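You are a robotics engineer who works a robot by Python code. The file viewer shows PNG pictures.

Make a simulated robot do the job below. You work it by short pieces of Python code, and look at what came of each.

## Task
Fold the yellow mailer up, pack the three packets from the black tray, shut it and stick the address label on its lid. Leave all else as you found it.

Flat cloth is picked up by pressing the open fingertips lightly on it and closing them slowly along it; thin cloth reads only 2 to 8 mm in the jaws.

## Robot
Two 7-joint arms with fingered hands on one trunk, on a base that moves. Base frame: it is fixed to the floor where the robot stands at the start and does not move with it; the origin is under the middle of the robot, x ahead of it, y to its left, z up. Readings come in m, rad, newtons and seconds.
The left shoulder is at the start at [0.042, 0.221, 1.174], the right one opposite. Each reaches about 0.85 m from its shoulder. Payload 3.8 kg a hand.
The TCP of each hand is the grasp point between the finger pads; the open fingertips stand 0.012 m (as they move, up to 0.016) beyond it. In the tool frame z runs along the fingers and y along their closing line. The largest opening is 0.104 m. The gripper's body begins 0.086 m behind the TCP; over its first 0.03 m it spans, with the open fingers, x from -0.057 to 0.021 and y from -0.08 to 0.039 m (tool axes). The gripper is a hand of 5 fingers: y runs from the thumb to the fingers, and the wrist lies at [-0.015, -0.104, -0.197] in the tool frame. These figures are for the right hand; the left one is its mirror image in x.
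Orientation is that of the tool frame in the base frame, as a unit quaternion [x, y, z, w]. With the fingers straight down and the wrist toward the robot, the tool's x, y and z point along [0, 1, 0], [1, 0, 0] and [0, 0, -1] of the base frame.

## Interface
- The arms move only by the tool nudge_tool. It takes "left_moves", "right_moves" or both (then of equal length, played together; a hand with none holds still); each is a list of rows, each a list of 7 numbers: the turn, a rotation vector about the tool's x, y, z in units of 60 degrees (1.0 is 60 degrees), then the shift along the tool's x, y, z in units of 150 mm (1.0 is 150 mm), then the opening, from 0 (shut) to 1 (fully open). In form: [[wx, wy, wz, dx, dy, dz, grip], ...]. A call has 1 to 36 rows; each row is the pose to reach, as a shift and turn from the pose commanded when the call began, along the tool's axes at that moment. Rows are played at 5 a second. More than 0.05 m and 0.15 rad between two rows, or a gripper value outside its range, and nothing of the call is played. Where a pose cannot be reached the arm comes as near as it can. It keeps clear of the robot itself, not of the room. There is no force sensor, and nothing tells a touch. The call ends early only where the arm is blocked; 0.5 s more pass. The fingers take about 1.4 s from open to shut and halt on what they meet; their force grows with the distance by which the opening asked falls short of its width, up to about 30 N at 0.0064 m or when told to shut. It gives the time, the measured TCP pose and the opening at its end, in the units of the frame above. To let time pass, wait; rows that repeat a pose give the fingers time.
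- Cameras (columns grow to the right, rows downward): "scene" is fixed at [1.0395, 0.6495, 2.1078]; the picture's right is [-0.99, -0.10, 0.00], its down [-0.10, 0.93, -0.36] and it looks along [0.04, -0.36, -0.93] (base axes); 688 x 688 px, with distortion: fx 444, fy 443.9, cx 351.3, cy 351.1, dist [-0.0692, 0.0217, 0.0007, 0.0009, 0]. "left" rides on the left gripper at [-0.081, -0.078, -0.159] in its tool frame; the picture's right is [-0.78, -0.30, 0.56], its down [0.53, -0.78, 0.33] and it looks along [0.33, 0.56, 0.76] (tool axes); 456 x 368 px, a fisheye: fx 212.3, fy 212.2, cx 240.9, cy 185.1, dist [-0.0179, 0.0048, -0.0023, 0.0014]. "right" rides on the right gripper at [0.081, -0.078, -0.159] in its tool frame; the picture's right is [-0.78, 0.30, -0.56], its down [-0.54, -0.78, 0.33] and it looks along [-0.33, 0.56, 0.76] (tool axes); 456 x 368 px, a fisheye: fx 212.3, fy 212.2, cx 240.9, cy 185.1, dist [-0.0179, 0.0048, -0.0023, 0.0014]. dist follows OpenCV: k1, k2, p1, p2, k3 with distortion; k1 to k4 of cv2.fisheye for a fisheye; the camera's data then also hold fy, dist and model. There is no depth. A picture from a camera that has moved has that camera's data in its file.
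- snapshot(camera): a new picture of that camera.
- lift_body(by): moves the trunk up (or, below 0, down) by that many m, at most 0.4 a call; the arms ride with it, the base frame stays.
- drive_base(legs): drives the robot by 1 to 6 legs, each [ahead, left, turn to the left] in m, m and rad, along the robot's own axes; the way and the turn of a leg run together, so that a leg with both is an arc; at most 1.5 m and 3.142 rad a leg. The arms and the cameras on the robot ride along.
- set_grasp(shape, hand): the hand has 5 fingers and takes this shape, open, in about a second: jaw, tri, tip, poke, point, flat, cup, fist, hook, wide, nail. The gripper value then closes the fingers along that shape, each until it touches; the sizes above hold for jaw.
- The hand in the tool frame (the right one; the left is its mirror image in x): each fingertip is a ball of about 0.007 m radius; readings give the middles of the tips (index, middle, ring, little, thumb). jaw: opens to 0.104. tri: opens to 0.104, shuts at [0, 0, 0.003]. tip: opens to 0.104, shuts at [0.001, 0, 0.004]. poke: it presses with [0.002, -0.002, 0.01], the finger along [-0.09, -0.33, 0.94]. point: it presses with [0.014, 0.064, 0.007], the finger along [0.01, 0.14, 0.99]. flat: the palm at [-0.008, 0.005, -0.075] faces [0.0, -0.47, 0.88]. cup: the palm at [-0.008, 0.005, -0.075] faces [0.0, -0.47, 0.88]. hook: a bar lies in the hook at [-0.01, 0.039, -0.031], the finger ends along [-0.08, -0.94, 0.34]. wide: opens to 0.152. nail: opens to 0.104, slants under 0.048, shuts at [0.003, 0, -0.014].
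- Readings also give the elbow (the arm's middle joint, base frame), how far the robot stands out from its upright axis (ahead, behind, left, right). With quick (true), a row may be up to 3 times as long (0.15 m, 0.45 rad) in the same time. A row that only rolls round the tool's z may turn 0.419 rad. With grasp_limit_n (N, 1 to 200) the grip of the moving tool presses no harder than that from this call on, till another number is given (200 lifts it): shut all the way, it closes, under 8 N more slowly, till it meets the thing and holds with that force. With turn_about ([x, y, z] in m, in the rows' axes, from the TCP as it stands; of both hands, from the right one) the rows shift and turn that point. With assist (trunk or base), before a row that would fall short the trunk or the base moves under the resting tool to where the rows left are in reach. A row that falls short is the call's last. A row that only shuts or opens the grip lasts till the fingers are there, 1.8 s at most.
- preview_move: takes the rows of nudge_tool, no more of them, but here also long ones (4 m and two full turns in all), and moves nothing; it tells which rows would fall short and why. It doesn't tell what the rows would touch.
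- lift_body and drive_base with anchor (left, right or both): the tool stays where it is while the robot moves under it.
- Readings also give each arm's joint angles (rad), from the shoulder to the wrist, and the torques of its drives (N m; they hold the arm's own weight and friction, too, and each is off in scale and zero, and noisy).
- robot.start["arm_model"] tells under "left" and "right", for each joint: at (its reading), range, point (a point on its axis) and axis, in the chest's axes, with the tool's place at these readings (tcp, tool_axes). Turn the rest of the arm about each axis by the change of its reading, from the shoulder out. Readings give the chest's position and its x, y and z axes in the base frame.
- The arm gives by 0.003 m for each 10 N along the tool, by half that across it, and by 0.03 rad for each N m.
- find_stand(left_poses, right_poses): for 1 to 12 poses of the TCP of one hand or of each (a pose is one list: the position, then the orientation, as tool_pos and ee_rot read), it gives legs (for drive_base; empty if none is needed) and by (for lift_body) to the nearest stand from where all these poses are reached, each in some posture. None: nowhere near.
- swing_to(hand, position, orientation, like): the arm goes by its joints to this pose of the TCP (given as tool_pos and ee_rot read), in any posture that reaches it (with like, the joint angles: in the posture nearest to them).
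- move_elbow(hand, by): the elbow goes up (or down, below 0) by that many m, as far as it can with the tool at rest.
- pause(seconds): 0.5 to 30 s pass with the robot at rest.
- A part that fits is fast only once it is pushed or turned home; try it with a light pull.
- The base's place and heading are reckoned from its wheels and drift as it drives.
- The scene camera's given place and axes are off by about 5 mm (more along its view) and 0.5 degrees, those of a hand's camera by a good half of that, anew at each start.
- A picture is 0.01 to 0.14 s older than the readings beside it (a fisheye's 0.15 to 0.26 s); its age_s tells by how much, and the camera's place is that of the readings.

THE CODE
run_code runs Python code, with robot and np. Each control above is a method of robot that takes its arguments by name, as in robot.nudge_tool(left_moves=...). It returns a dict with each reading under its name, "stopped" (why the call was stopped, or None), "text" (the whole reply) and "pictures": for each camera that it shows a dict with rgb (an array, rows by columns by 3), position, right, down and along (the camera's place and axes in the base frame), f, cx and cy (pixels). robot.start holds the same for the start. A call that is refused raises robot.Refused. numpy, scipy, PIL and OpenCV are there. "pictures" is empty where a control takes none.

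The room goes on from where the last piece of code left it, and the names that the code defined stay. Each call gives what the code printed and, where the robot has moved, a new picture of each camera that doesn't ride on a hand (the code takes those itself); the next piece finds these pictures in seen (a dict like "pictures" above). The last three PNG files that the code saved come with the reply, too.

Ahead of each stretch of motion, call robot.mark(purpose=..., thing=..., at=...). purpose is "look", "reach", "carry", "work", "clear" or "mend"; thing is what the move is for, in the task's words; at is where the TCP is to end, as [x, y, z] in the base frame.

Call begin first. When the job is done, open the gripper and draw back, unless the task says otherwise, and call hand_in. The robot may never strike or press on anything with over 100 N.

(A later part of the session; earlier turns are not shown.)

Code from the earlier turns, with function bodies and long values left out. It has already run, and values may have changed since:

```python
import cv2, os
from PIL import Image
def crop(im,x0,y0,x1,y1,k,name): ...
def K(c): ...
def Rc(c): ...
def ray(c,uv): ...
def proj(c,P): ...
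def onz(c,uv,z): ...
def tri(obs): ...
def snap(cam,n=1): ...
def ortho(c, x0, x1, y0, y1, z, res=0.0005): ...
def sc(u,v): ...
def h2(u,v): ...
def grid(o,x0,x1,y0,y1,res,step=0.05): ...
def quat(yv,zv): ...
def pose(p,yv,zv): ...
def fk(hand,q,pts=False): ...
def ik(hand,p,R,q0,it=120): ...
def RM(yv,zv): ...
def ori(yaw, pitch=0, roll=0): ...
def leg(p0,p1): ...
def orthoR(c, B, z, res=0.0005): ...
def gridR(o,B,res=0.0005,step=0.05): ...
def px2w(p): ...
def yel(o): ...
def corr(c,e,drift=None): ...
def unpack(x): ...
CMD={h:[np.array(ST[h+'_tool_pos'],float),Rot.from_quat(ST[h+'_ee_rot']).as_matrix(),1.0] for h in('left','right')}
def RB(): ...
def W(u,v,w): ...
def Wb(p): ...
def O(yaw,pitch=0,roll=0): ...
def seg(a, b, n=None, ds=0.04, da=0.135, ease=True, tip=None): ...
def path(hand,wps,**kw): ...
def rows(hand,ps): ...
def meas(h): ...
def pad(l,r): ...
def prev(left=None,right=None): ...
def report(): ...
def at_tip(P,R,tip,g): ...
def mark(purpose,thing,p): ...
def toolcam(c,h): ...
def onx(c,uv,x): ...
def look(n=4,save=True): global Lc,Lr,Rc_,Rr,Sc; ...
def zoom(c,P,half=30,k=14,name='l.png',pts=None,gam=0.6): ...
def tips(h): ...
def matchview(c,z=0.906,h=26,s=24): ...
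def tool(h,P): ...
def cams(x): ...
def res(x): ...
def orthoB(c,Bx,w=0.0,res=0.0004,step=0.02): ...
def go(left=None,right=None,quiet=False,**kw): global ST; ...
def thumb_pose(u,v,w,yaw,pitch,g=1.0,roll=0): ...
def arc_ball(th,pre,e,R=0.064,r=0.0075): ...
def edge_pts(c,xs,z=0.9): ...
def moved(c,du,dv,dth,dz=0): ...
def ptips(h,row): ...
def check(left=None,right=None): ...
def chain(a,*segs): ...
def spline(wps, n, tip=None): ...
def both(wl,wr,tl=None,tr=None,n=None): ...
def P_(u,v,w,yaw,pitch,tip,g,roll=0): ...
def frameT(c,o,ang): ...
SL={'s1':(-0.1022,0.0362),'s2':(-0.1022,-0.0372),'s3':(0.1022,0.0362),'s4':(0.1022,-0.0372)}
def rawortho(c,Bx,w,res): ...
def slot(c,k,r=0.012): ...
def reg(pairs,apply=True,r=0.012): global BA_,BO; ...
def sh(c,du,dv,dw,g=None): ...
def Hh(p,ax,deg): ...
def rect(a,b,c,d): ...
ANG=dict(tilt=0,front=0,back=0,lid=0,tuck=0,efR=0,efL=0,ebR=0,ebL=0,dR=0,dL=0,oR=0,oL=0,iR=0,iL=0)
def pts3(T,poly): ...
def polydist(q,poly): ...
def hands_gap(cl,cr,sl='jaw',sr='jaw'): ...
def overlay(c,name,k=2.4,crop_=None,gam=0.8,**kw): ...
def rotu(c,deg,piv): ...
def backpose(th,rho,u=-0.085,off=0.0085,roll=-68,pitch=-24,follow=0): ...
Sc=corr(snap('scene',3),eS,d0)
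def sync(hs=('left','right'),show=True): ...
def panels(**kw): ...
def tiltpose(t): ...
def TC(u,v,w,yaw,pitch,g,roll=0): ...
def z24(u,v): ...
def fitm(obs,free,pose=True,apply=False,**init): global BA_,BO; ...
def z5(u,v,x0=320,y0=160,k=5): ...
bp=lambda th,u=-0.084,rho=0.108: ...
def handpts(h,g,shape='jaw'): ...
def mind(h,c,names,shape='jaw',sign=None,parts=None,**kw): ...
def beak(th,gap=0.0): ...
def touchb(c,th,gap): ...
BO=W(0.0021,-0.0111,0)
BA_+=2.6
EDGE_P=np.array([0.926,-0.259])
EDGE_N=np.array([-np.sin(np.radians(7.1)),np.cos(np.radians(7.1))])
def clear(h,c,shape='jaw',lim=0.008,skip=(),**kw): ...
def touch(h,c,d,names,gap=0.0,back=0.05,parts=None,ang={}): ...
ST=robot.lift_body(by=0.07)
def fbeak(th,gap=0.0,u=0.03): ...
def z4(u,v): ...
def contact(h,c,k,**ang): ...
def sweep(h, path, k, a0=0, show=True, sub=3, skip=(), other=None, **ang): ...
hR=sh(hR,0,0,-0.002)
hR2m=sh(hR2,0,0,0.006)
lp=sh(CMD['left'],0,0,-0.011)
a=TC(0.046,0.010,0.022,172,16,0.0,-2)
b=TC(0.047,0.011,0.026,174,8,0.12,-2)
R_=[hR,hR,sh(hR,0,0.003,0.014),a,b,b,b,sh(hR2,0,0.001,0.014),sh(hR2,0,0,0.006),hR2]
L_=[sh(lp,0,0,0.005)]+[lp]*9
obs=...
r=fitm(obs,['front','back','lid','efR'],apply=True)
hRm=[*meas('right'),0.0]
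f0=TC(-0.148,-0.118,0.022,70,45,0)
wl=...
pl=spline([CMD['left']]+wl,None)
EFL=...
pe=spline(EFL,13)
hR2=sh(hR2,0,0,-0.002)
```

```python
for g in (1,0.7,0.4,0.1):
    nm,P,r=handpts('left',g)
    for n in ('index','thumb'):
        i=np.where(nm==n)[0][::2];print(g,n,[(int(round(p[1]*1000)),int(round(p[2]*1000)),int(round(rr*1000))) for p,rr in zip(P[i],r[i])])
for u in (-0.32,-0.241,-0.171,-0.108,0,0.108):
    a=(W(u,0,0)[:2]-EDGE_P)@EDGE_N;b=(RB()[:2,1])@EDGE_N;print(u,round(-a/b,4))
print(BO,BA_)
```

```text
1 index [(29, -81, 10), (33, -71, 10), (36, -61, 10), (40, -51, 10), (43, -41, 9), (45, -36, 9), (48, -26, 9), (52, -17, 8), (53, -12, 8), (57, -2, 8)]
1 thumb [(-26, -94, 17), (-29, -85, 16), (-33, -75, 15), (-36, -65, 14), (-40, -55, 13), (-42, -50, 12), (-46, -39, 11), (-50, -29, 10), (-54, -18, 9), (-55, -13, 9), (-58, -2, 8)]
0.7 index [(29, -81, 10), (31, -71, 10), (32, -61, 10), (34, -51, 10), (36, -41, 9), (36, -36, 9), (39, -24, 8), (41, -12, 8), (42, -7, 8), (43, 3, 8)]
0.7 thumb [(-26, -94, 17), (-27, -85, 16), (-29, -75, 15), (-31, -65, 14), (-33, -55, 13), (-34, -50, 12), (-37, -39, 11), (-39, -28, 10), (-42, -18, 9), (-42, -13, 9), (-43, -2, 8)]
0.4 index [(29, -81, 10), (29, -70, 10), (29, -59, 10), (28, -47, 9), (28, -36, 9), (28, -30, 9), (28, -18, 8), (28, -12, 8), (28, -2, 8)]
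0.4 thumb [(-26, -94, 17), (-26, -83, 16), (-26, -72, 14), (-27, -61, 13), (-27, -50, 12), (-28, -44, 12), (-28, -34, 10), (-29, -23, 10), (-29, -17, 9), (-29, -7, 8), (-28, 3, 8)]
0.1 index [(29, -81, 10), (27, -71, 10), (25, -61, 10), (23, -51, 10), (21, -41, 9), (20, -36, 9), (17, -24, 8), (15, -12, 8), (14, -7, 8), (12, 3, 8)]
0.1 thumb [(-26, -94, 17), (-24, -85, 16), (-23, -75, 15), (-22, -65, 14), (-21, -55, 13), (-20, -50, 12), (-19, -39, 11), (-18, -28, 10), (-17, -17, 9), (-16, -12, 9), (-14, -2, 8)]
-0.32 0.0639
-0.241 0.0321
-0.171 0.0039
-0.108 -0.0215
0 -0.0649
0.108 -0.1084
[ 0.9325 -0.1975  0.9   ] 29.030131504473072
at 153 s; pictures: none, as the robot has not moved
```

```python
def thumbp(g): return np.array([0,-(0.007+0.052*g)-0.0005,0.003])
def sideP(h,s,w,pitch,g,v=-0.02,dyaw=0,roll=0):
    # pose with the thumb tip's middle at s (inward from the side crease), w
    sg=-1 if h=='left' else 1
    yaw=dyaw if h=='left' else 180-dyaw
    return at_tip(W(sg*(0.108-s),v,w),O(yaw,pitch,roll if h=='left' else -roll),thumbp(g),g)
def rollP(h,beta,over,rf,ts=-0.0095,tw=0.030,phi=91,v=-0.02,dyaw=0):
    n='L' if h=='left' else 'R';A={'o'+n:phi,'i'+n:beta}
    H=np.array([0.0045*np.sin(np.radians(beta/2))+0.001,0.063+0.0045*np.cos(np.radians(beta/2))])
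    for a in np.arange(beta-40,beta+40,0.2):
        f=H+rf*np.array([np.sin(np.radians(a)),np.cos(np.radians(a))]);d=f-[ts,tw]
        g=(np.linalg.norm(d)-0.0145)/0.104;p=np.degrees(np.arctan2(d[1],d[0]))
        c=sideP(h,ts,tw,p,float(np.clip(g,0.021,1)),v,dyaw)
        if g>1: continue
        if mind(h,c,['i'+n],parts=['index','middle','ring','little'],**A)<0.0007-over: break
    return c,p,g,f
ANG.update(front=80,back=73,lid=5,efL=82,ebL=82,efR=82)
for b,o,rf in [(0,0,0.081),(15,0.002,0.080),(30,0.003,0.078),(45,0.002,0.076),(60,0.001,0.072),(80,0,0.061),(100,0,0.051),(120,0,0.046),(140,0,0.043),(160,0,0.041),(178,0,0.040)]:
    c,p,g,f=rollP('left',b,o,rf);d,n,Q,q=contact('left',c,'iL',oL=91,iL=b)
    print(b,'pitch %.0f g %.2f'%(p,g),f,n,'%.1f'%(d*1000),'flat',q[:2],clear('left',c,oL=91,iL=b,efL=90,ebL=90,skip=('iL',),lim=0.006),hands_gap(c,hRm))
```

```text
0 pitch 61 g 1.00 [0.0472 0.134 ] index -2.6 flat [-0.2482 -0.0282] ['thumb-efL(out) 4', 'thumb-oL(out) 2'] middle-middle 73
15 pitch 65 g 1.00 [0.0411 0.137 ] index -1.4 flat [-0.2485 -0.0272] ['thumb-efL(out) 4', 'thumb-oL(out) 2'] middle-middle 80
30 pitch 58 g 0.97 [0.0521 0.1273] index -2.4 flat [-0.247 -0.027] ['thumb-efL(out) 4', 'thumb-oL(out) 2'] ring-middle 67
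45 pitch 52 g 0.93 [0.0596 0.1176] index -1.4 flat [-0.2463 -0.0267] ['thumb-efL(out) 4', 'thumb-oL(out) 2'] ring-middle 56
60 pitch 48 g 0.88 [0.0621 0.1084] middle -0.3 flat [-0.2472 -0.009 ] ['thumb-efL(out) 4', 'thumb-oL(out) 2'] ring-middle 52
80 pitch 39 g 0.74 [0.0611 0.0877] middle 0.6 flat [-0.2361 -0.009 ] ['thumb-efL(out) 4', 'thumb-oL(out) 2'] ring-middle 52
100 pitch 31 g 0.59 [0.0554 0.0686] middle 0.6 flat [-0.2265 -0.009 ] ['thumb-efL(out) 4', 'thumb-oL(out) 2'] ring-middle 57
120 pitch 21 g 0.47 [0.0492 0.053 ] middle 0.6 flat [-0.2221 -0.009 ] ['thumb-efL(out) 4', 'thumb-oL(out) 2'] ring-middle 62
140 pitch 12 g 0.35 [0.0407 0.0402] middle 0.6 flat [-0.2197 -0.009 ] ['thumb-efL(out) 4', 'thumb-oL(out) 2'] middle-middle 62
160 pitch 1 g 0.24 [0.0295 0.0306] middle 0.6 flat [-0.2184 -0.009 ] ['thumb-efL(out) 4', 'thumb-oL(out) 2', 'thumb-sL(out) 3'] middle-middle 63
178 pitch -10 g 0.13 [0.0179 0.025 ] middle 0.6 flat [-0.2179 -0.009 ] ['thumb-efL(out) 1', 'thumb-oL(out) -1', 'thumb-sL(out) -1'] middle-middle 58
at 153 s; pictures: none, as the robot has not moved
```

```python
SCH=[(0,0,0.0815,0.038),(12,0.002,0.081,0.037),(24,0.003,0.080,0.036),(38,0.003,0.078,0.035),(54,0.002,0.074,0.034),(72,0.001,0.065,0.033),(90,0.0005,0.055,0.031),(108,0,0.049,0.029),(126,0,0.045,0.027),(144,0,0.042,0.025),(160,0,0.040,0.024),(176,0,0.038,0.023)]
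def drawsec(h,items,name):
    sg=-1 if h=='left' else 1;n='L' if h=='left' else 'R';ims=[]
    for c,A in items:
        im=np.full((420,420,3),255,np.uint8);T=lambda Q:(int(270+(0.108-sg*Q[0])*1500),int(330-Q[2]*1500))
        nm,P,r=handpts(h,c[2]);Q=Wb(c[0]+P@c[1].T)
        for q,rr,k in zip(Q,r,nm):
            if k in('index','middle','thumb','palm','cuff'): cv2.circle(im,T(q),int(rr*1500),{'index':(0,0,255),'middle':(120,160,255),'thumb':(0,150,0)}.get(k,(170,170,170)),1)
        PN=panels(**A)
        for k,(a,b) in (('base',(0,0.108)),('o'+n,(0.108,0.171)),('s'+n,(0.171,0.178)),('i'+n,(0.178,0.245))):
            q=pts3(PN[k][0],[(sg*a,0),(sg*b,0)]);cv2.line(im,T(q[0]),T(q[1]),(230,150,0),4)
        cv2.putText(im,str(list(A.values())),(5,20),0,0.6,(0,0,0));ims.append(im)
    while len(ims)%4: ims.append(np.full_like(ims[0],255))
    Image.fromarray(np.vstack([np.hstack(ims[i:i+4]) for i in range(0,len(ims),4)])).save(name)
RB_=[];it=[]
for b,o,rf,tw in SCH:
    c,p,g,f=rollP('left',b,o,rf,tw=tw,ts=-0.0105);RB_.append(c);it.append((c,dict(oL=91,iL=b)));d,n,Q,q=contact('left',c,'iL',oL=91,iL=b)
    print(b,'pitch %.0f g %.2f'%(p,g),f,n,'%.1f'%(d*1000),clear('left',c,oL=91,iL=b,efL=90,ebL=90,skip=('iL','efL'),lim=0.004))
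drawsec('left',it,'a.png')
def liftP(h,phi,rho,pitch,v=-0.02,gap=0):
    n='L' if h=='left' else 'R';t=np.radians(phi)
    for d in np.arange(0.04,0,-0.0003):
        c=sideP(h,-rho*np.cos(t)-d*np.sin(t),rho*np.sin(t)-d*np.cos(t),pitch,1.0,v)
        if mind(h,c,['o'+n,'s'+n,'i'+n],parts=['thumb'],**{'o'+n:phi})<0.0007+gap: break
    return c
SA=[(0,0.116,76),(8,0.116,76),(20,0.112,77),(33,0.102,78),(46,0.088,79),(58,0.073,79),(69,0.060,78),(78,0.050,76),(85,0.044,73)]
RA_=[liftP('left',*a) for a in SA]
for a,c in zip(SA,RA_): print(a,Wb(c[0]),clear('left',c,oL=a[0],lim=0.012))
drawsec('left',[(c,dict(oL=a[0])) for a,c in zip(SA,RA_)][1:],'b.png')
```

```text
0 pitch 55 g 0.94 [0.0532 0.1301] index 1.1 ['thumb-oL(out) 3']
12 pitch 56 g 0.94 [0.052  0.1308] index -1.3 ['thumb-oL(out) 3']
24 pitch 53 g 0.94 [0.0567 0.1257] index -2.3 ['thumb-oL(out) 3']
38 pitch 50 g 0.92 [0.0608 0.119 ] index -2.3 ['thumb-oL(out) 3']
54 pitch 46 g 0.88 [0.0629 0.1105] index -1.3 ['thumb-oL(out) 3']
72 pitch 41 g 0.78 [0.0618 0.0957] middle -0.5 ['thumb-oL(out) 3']
90 pitch 34 g 0.66 [0.0581 0.0771] middle 0.2 ['thumb-oL(out) 3']
108 pitch 27 g 0.55 [0.0535 0.0619] middle 0.6 ['thumb-oL(out) 3']
126 pitch 21 g 0.45 [0.047  0.0489] middle 0.7 ['thumb-oL(out) 3']
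144 pitch 15 g 0.35 [0.0383 0.0384] middle 0.6 ['thumb-oL(out) 3']
160 pitch 11 g 0.25 [0.0291 0.0315] middle 0.6 ['thumb-oL(out) 3']
176 pitch 10 g 0.17 [0.0217 0.0288] little 0.7 ['thumb-oL(out) 3', 'index-sL(in) 3', 'little-sL(out) 4']
(0, 0.116, 76) [-0.2125 -0.02    0.0371] ['thumb-iL(out) 1']
(8, 0.116, 76) [-0.2137 -0.02    0.0582] ['thumb-iL(out) 1']
(20, 0.112, 77) [-0.2071 -0.02    0.085 ] ['thumb-iL(out) 1']
(33, 0.102, 78) [-0.1886 -0.02    0.1075] ['thumb-iL(out) 1']
(46, 0.088, 79) [-0.1666 -0.02    0.1166] ['thumb-sL(out) 11', 'thumb-iL(out) 0']
(58, 0.073, 79) [-0.1455 -0.02    0.1164] ['thumb-oL(out) 5', 'thumb-sL(out) 1', 'thumb-iL(out) 1']
(69, 0.06, 78) [-0.128  -0.02    0.1118] ['thumb-oL(out) 0', 'thumb-sL(out) 1', 'thumb-iL(out) 5']
(78, 0.05, 76) [-0.1155 -0.02    0.1055] ['thumb-efL(out) 5', 'thumb-oL(out) 1', 'thumb-sL(out) 8']
(85, 0.044, 73) [-0.1061 -0.02    0.1008] ['thumb-efL(out) -1', 'thumb-oL(out) 1', 'index-iL(out) 12']
at 153 s; pictures: a.png, b.png
```

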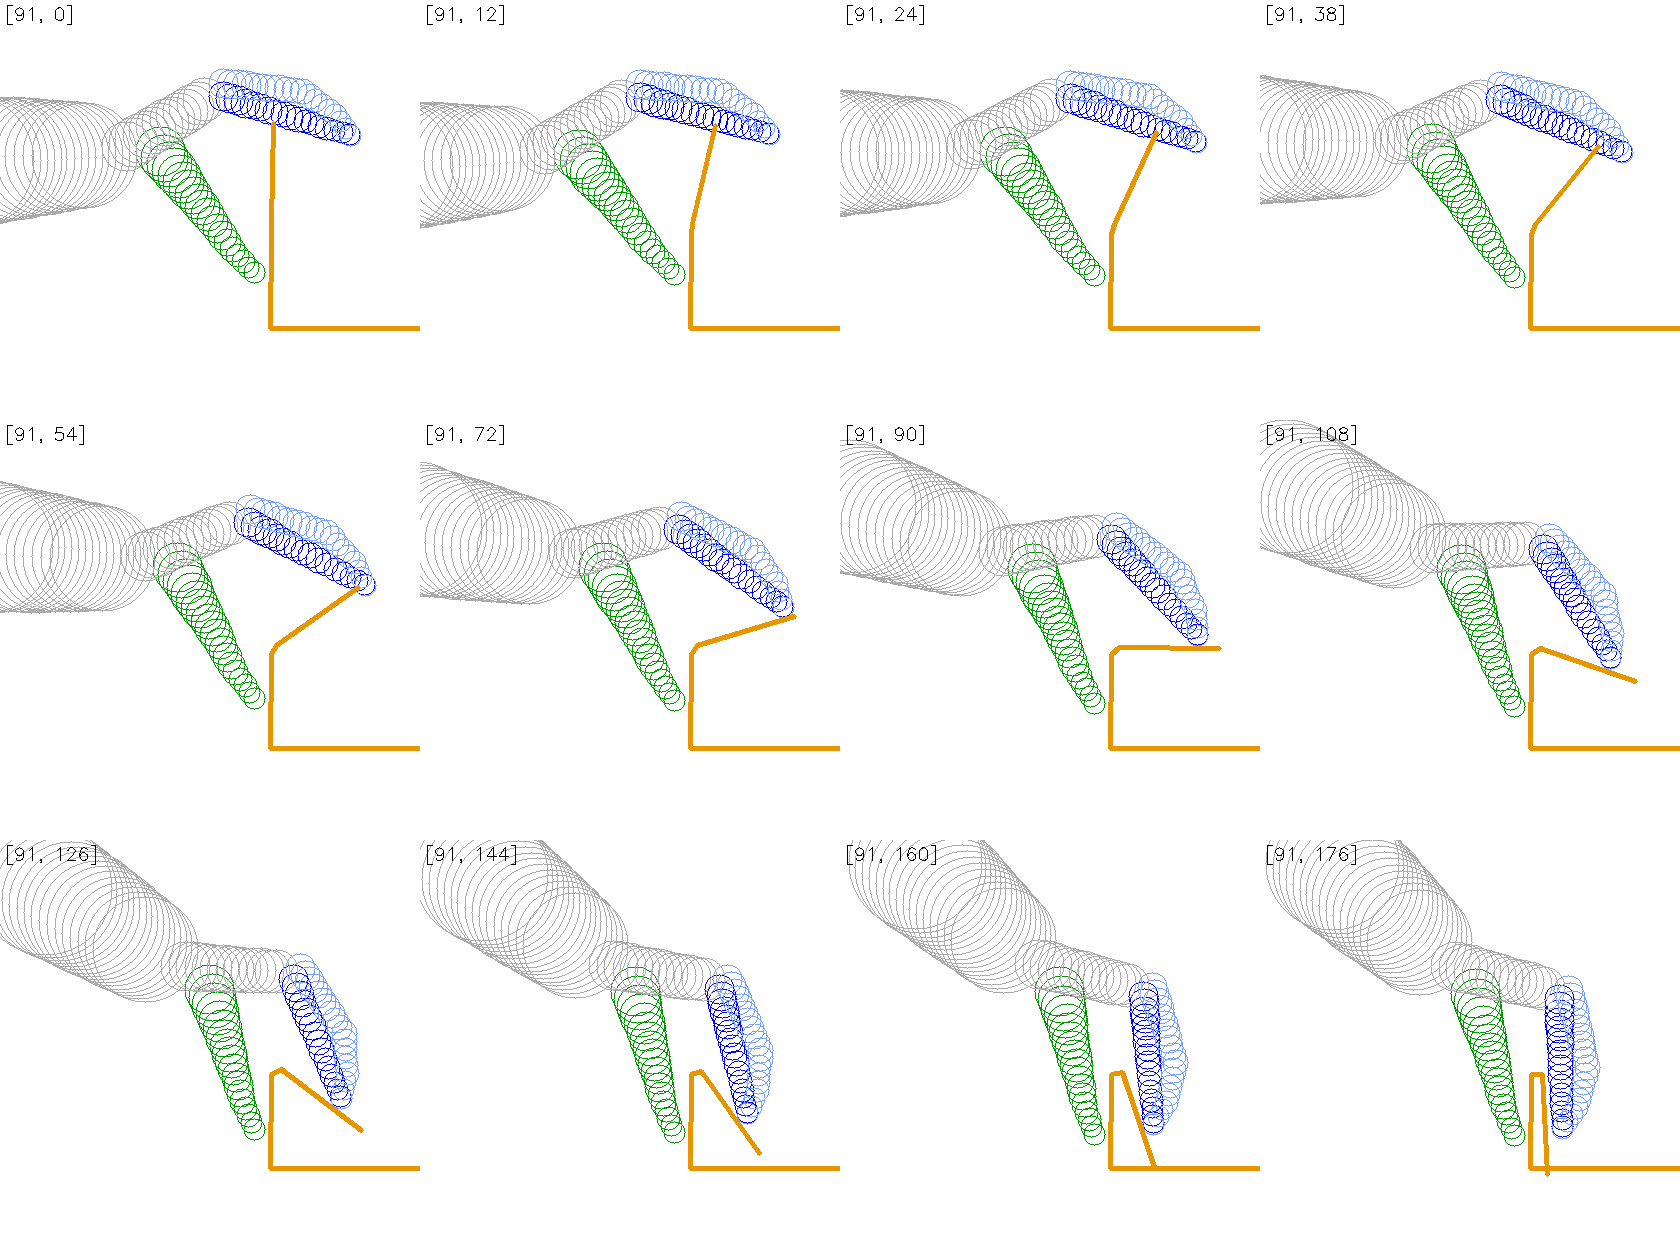

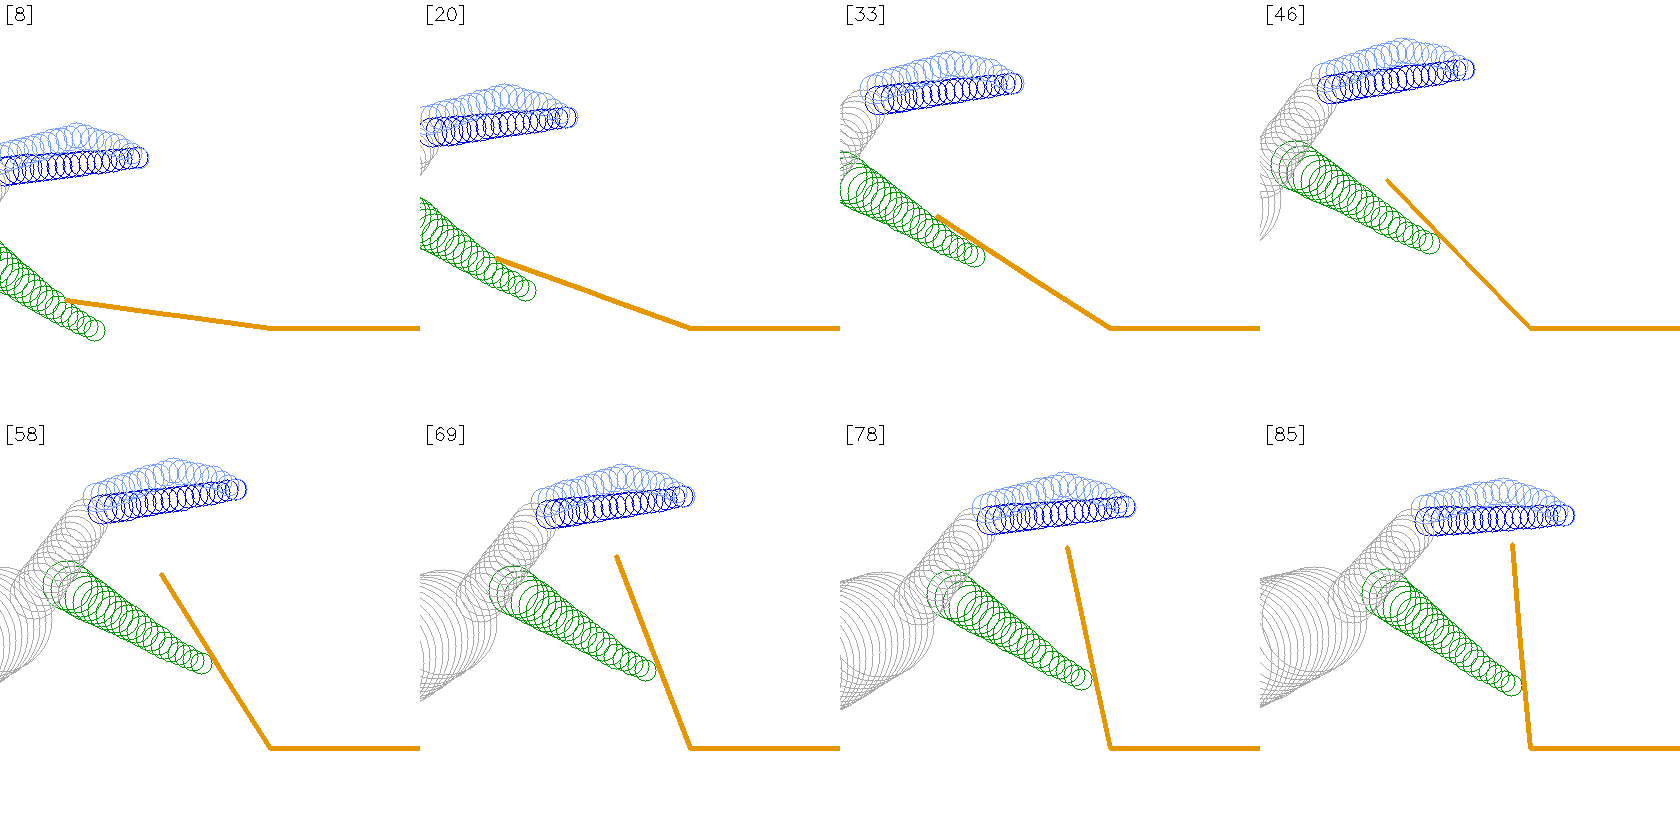

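```python
VT=-0.010
RA_=[liftP('left',*a,v=VT) for a in SA]
a0=sh(RA_[0],0,0,-0.006)
wl=[TC(-0.12,-0.022,0.026,2,35,0),TC(-0.20,-0.016,0.04,2,48,0.1),sh(sideP('left',-0.165,0.012,66,0.7,VT),0,0,0),sideP('left',-0.152,-0.022,75,1.0,VT),a0]
pl=spline([CMD['left']]+wl,14)
for c in pl: print(Wb(c[0]),round(c[2],2),clear('left',c,lim=0.010,skip=('efL','ebL')))
print(check(pl+RA_[1:]))
```

```text
[-0.0798 -0.0276  0.022 ] 0.0 ['thumb-base(in) 9']
[-0.105  -0.0239  0.0243] 0.0 []
[-0.1302 -0.0209  0.0273] 0.0 []
[-0.1554 -0.019   0.0314] 0.02 []
[-0.1805 -0.0174  0.0361] 0.06 []
[-0.2029 -0.0157  0.0406] 0.11 []
[-0.222  -0.0138  0.0448] 0.21 []
[-0.2399 -0.012   0.049 ] 0.37 []
[-0.253  -0.0105  0.0521] 0.54 []
[-0.2579 -0.01    0.0533] 0.71 []
[-0.2549 -0.01    0.046 ] 0.89 []
[-0.2476 -0.01    0.0363] 1.0 []
[-0.2227 -0.01    0.0318] 1.0 []
[-0.2125 -0.01    0.0311] 1.0 ['thumb-iL(out) 5']
True
at 153 s; pictures: scene
```

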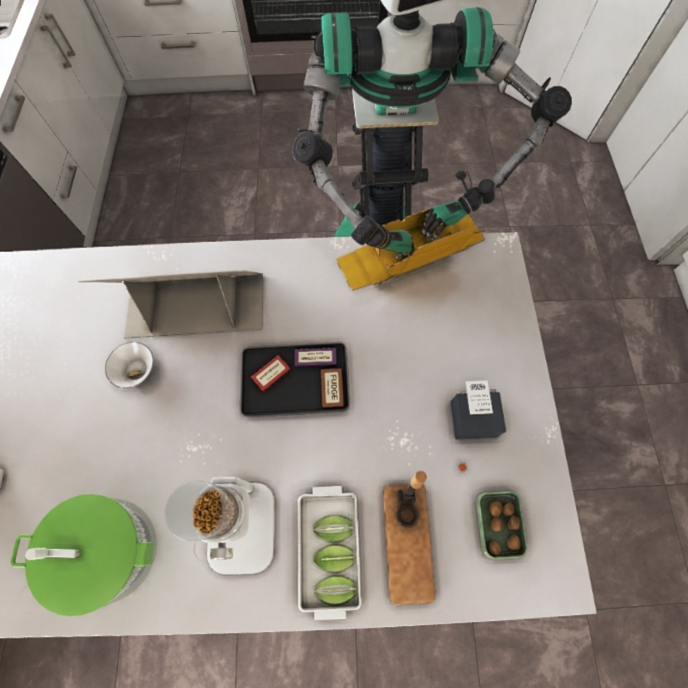

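```python
def qg(path,g0,step=0.035):
    # no grip change smaller than 3.6 mm between rows
    out=[];g=g0;gl=path[-1][2]
    for i,c in enumerate(path):
        if abs(c[2]-g)>=step:
            g=c[2]
            if 0<abs(gl-g)<step and all(abs(x[2]-gl)<step for x in path[i:]): g=gl
        out.append([c[0],c[1],g])
    return out
pl=qg(pl,0.0)
mark('reach','yellow mailer (left side flap)',pl[-1][0])
go(pl)
print(ST['left_fingertips'],ST['right_fingertips'])
look(1,False);look(3,False)
overlay(Lc,'l.png');overlay(Rc_,'r.png');overlay(Sc,'a.png',5,(320,160,520,320))
```

```text
t 156.4
left box [-0.2194 -0.0088  0.0456] err [-0.0069  0.0012  0.0145] rot [ 0.0147 -0.0006  0.0018] w 0.0928 q [0.077, 0.51, -0.04, 1.283, 2.545, -1.459, -1.899] tq [-1.39, 3.84, -3.79, -1.26, -5.09, 1.71, -0.54]
right box [0.0473 0.0089 0.0129] err [ 0.0001 -0.0003  0.0084] rot [ 0.0072  0.0016 -0.0021] w 0.0 q [1.011, 0.33, -0.88, 1.028, -1.564, 1.412, 1.756] tq [9.16, -1.8, 0.6, 2.51, -0.13, 0.12, -0.1]
[[-0.0064, 0.0547, 0.0048], [0.0111, 0.057, 0.0042], [0.0275, 0.0584, 0.0004], [0.0417, 0.0529, -0.0163], [-0.0004, -0.0341, 0.0055]] [[0.0047, 0.0029, 0.0021], [-0.01, -0.0066, -0.0033], [-0.0279, 0.0102, -0.0005], [-0.0425, 0.0122, -0.0116], [-0.001, 0.0189, -0.0099]]
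at 157 s; pictures: scene, l.png, r.png, a.png
```

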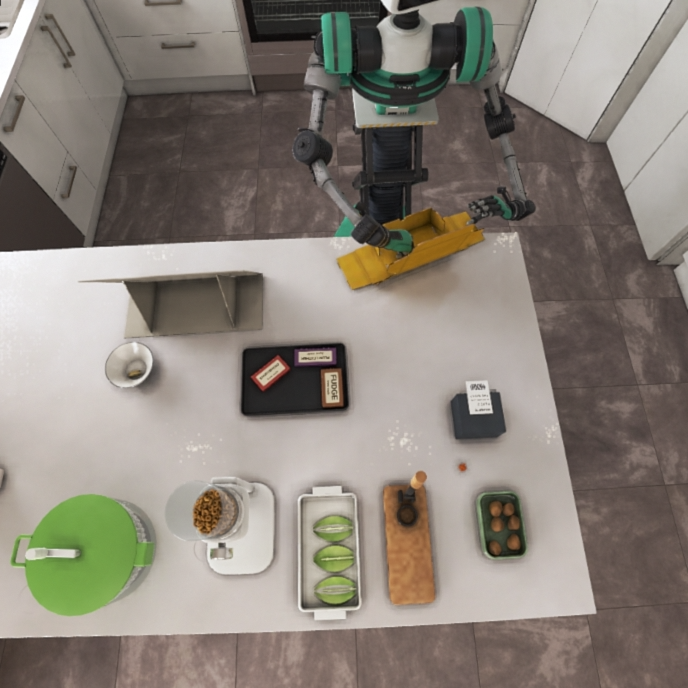

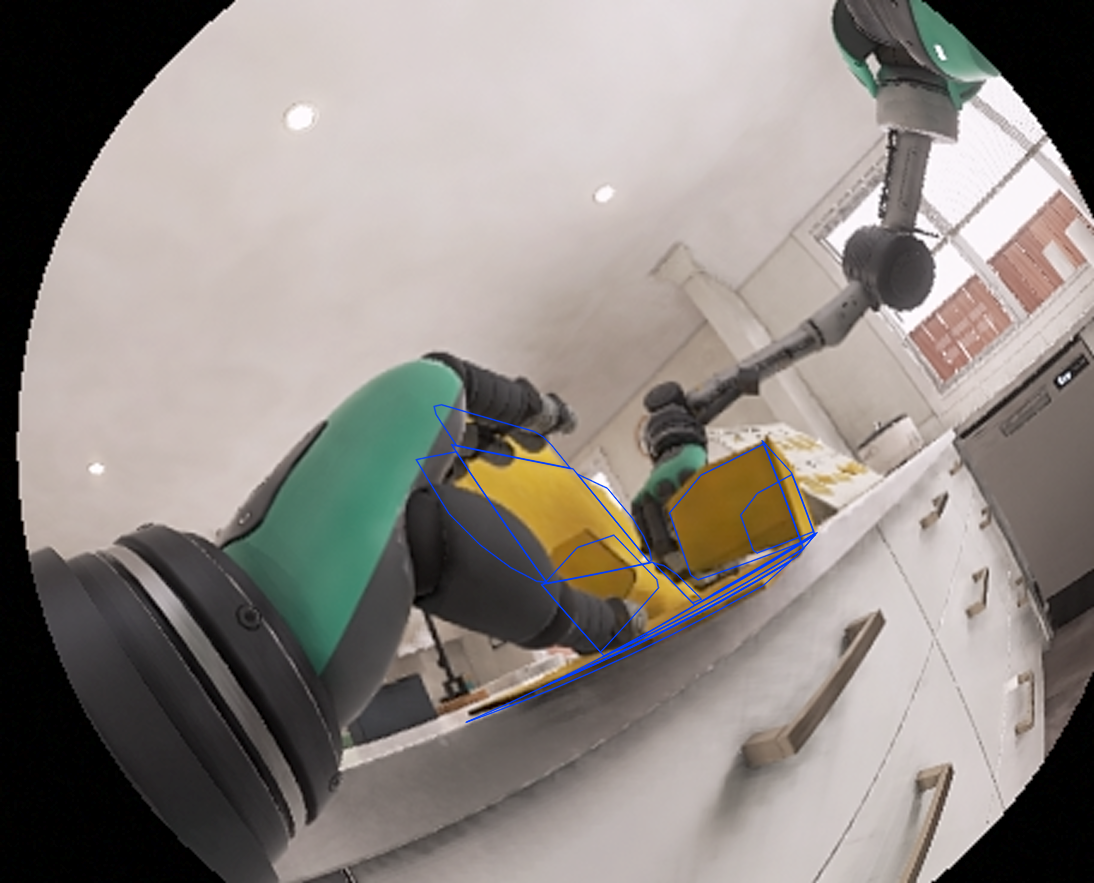

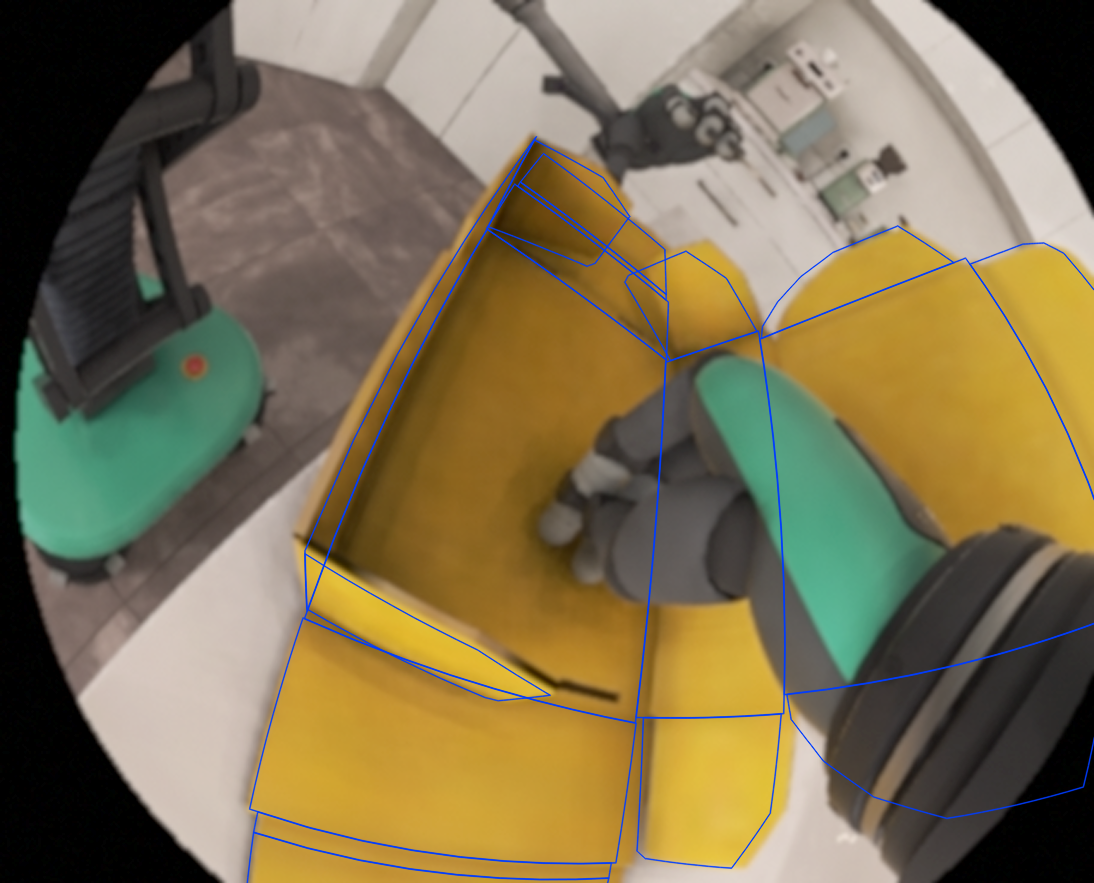

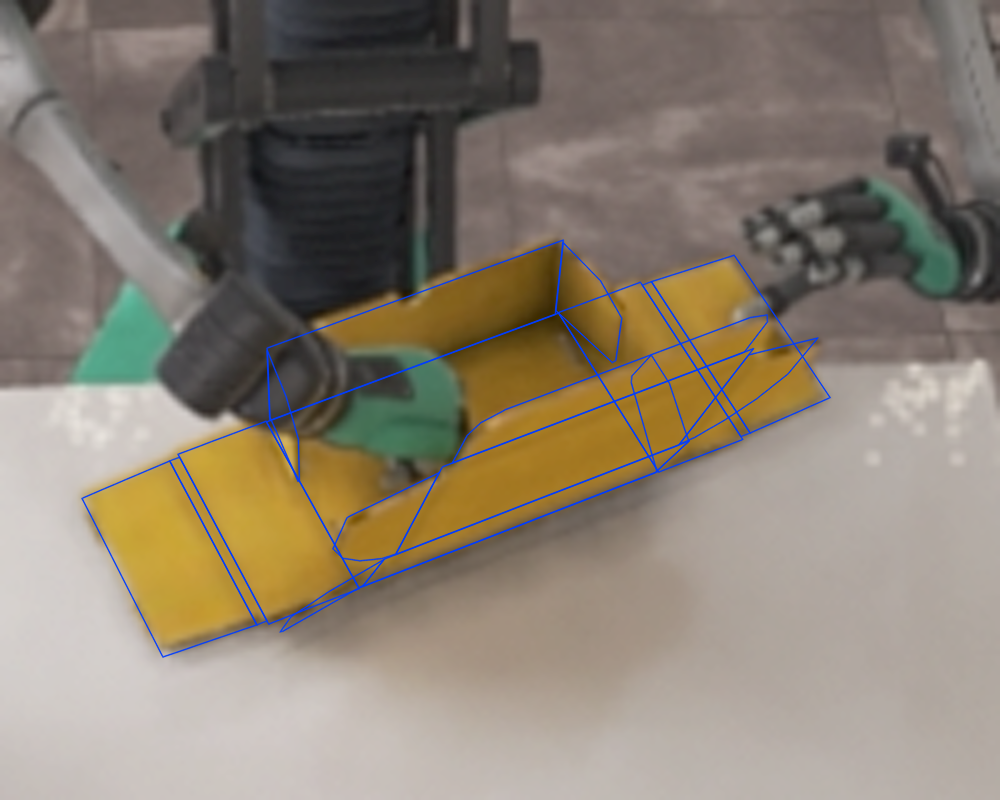

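```python
c0=CMD['left']
pl=[sh(c0,-0.006,0,0.025),sh(c0,-0.022,0,0.038),sh(c0,-0.042,0,0.034),sh(c0,-0.046,0,0.016),sh(c0,-0.044,0,0.002)]
mark('mend','yellow mailer (left side flap)',a0[0])
if check(pl): go(pl)
print(ST['left_fingertips'],Wb(tips('left')))
```

```text
t 158.4
left box [-0.2563 -0.0137  0.0325] err [ 0.0002 -0.0037 -0.0006] rot [ 0.0008 -0.0023  0.0022] w 0.0981 q [0.052, 0.457, 0.113, 1.223, 2.454, -1.595, -1.841] tq [7.25, 7.48, 3.58, 6.28, 1.0, -0.27, 0.04]
right box [0.0479 0.0091 0.0125] err [ 0.0006 -0.0001  0.008 ] rot [ 0.0009  0.0051 -0.0017] w 0.0 q [1.011, 0.332, -0.88, 1.033, -1.56, 1.415, 1.761] tq [10.34, -0.97, 1.26, 1.78, -0.62, -0.64, -0.33]
[[-0.0069, 0.0572, 0.0032], [0.0109, 0.0592, 0.0037], [0.0284, 0.0597, -0.0002], [0.042, 0.0542, -0.0175], [0.0001, -0.0604, 0.0014]] [[-0.2395 -0.0206  0.0873]
 [-0.2385 -0.0028  0.0891]
 [-0.2422  0.0147  0.0905]
 [-0.2604  0.0283  0.0894]
 [-0.2694 -0.0135 -0.0265]]
at 158 s; pictures: scene
```

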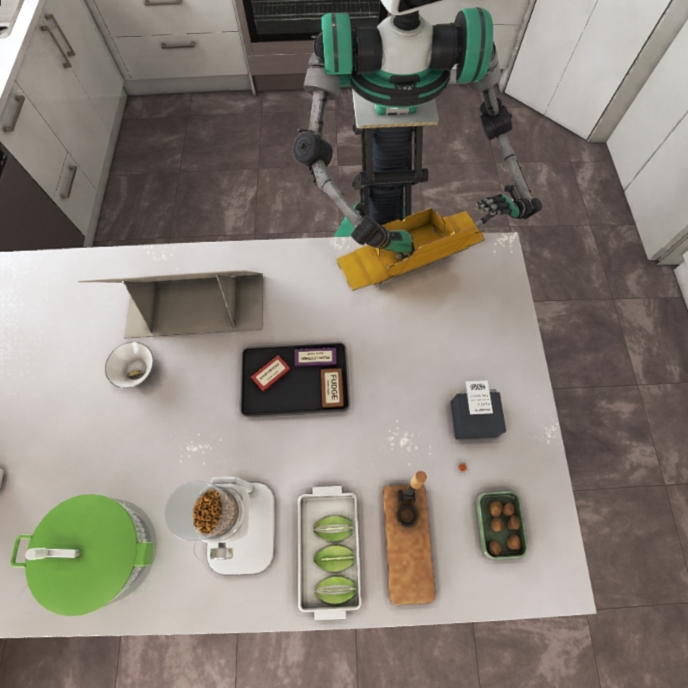

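```python
look(4,True);zoom(Lc,(270,225),70,8,'a.png')
```

```text
a.png origin 200 155 k 8
at 161 s; pictures: l.png, r.png, a.png
```

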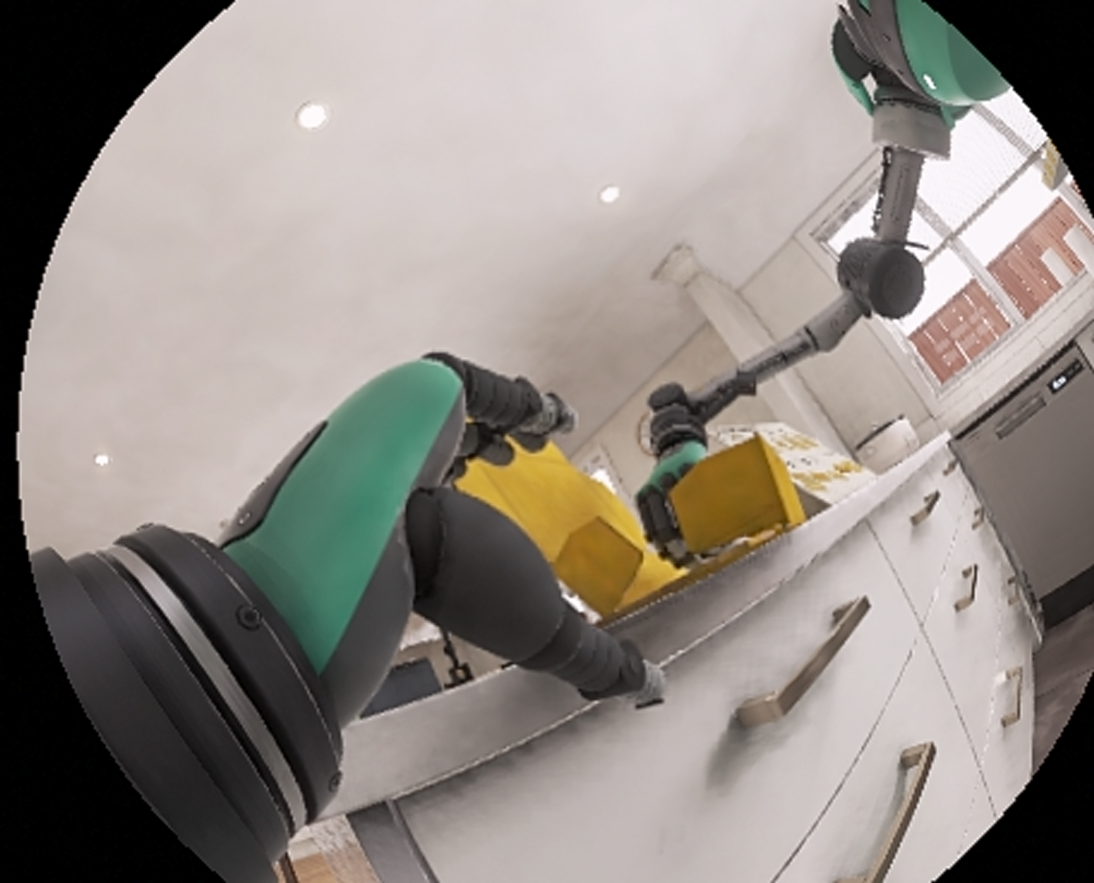

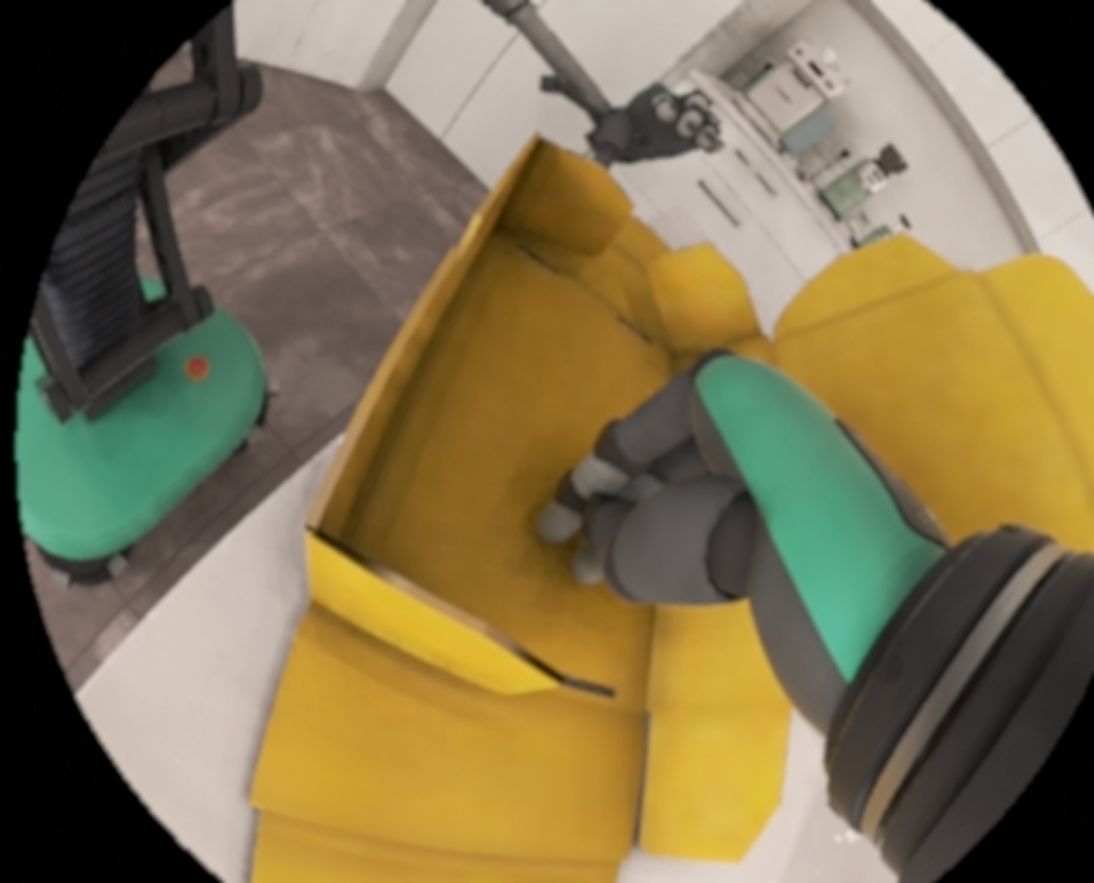

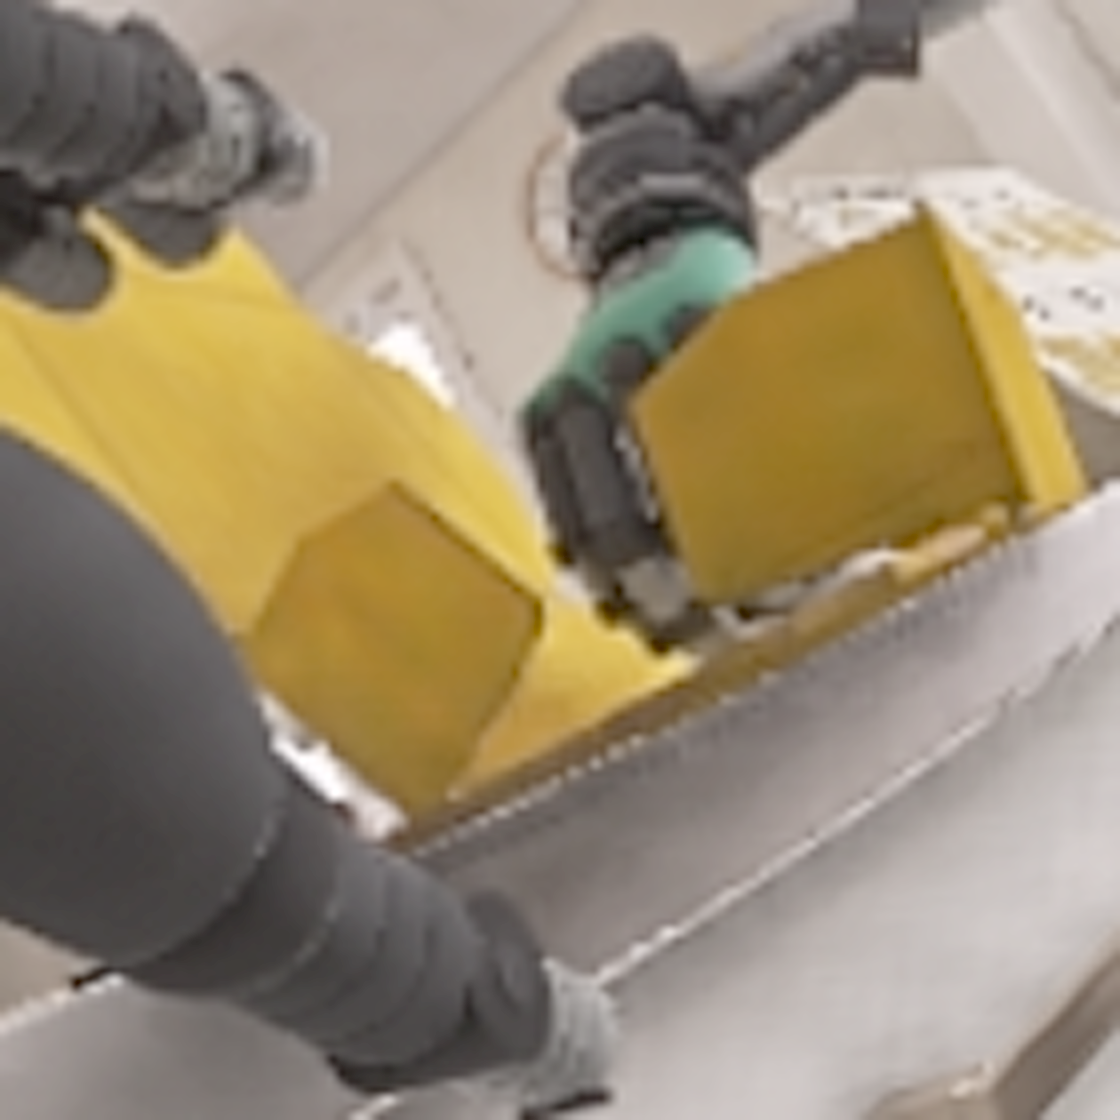

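```python
zz=lambda u,v:np.array([200+(u+.5)/8-.5,155+(v+.5)/8-.5])
obs=[(Lc,'ebL',(-.145,.127),zz(300,540)),(Lc,'ebL',(-.169,.1135),zz(392,484)),(Lc,'ebL',(-.169,.075),zz(540,605)),(Lc,'back',(-.1055,.131),zz(243,638)),
(Lc,'front',(-.1055,-.133),zz(920,205)),(Lc,'efL',(-.169,-.1145),zz(632,405)),(Lc,'efL',(-.169,-.076),zz(705,595)),
(Rc_,'ebL',(-.169,.1135),z24(650,262)),(Rc_,'ebL',(-.145,.127),z24(705,245)),(Rc_,'back',(-.1055,.131),z24(765,337)),(Rc_,'front',(-.1055,-.133),z24(540,138)),(Rc_,'efL',(-.169,-.1145),z24(630,207)),
(Rc_,'front',(.1055,-.133),z24(310,528)),(Rc_,'oR',(.171,-.0695),z24(252,803)),(Rc_,'efR',(.169,-.1145),z24(558,680)),(Rc_,'base',SL['s3'],z24(588,686)),(Rc_,'lid',(-.098,.265),z24(977,274)),(Rc_,'ebR',(.169,.1135),z24(741,858)),(Rc_,'oR',(.171,.0685),z24(622,860)),(Rc_,'base',SL['s1'],z24(636,331)),(Rc_,'base',SL['s2'],z24(540,259))]
r=fitm(obs,['front','back','lid','efR','efL','ebL','ebR'],apply=True);ANG.update({k:float(v) for k,v in r.items()})
overlay(Lc,'l.png',5,(180,130,380,310));overlay(Rc_,'r.png')
```

```text
du,dv mm, turn [-1.5  0.7 -0. ] {'front': np.float64(79.3), 'back': np.float64(70.3), 'lid': np.float64(1.9), 'efR': np.float64(82.0), 'efL': np.float64(79.6), 'ebL': np.float64(66.1), 'ebR': np.float64(-10.1)} res [ 1.4  1.8  3.5  0.9  1.2  0.5  1.7 22.1 15.8  3.7  3.   1.   0.7  1.1  0.1  1.5  2.9  0.3  1.5  1.6  2.4]
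at 161 s; pictures: l.png, r.png
```

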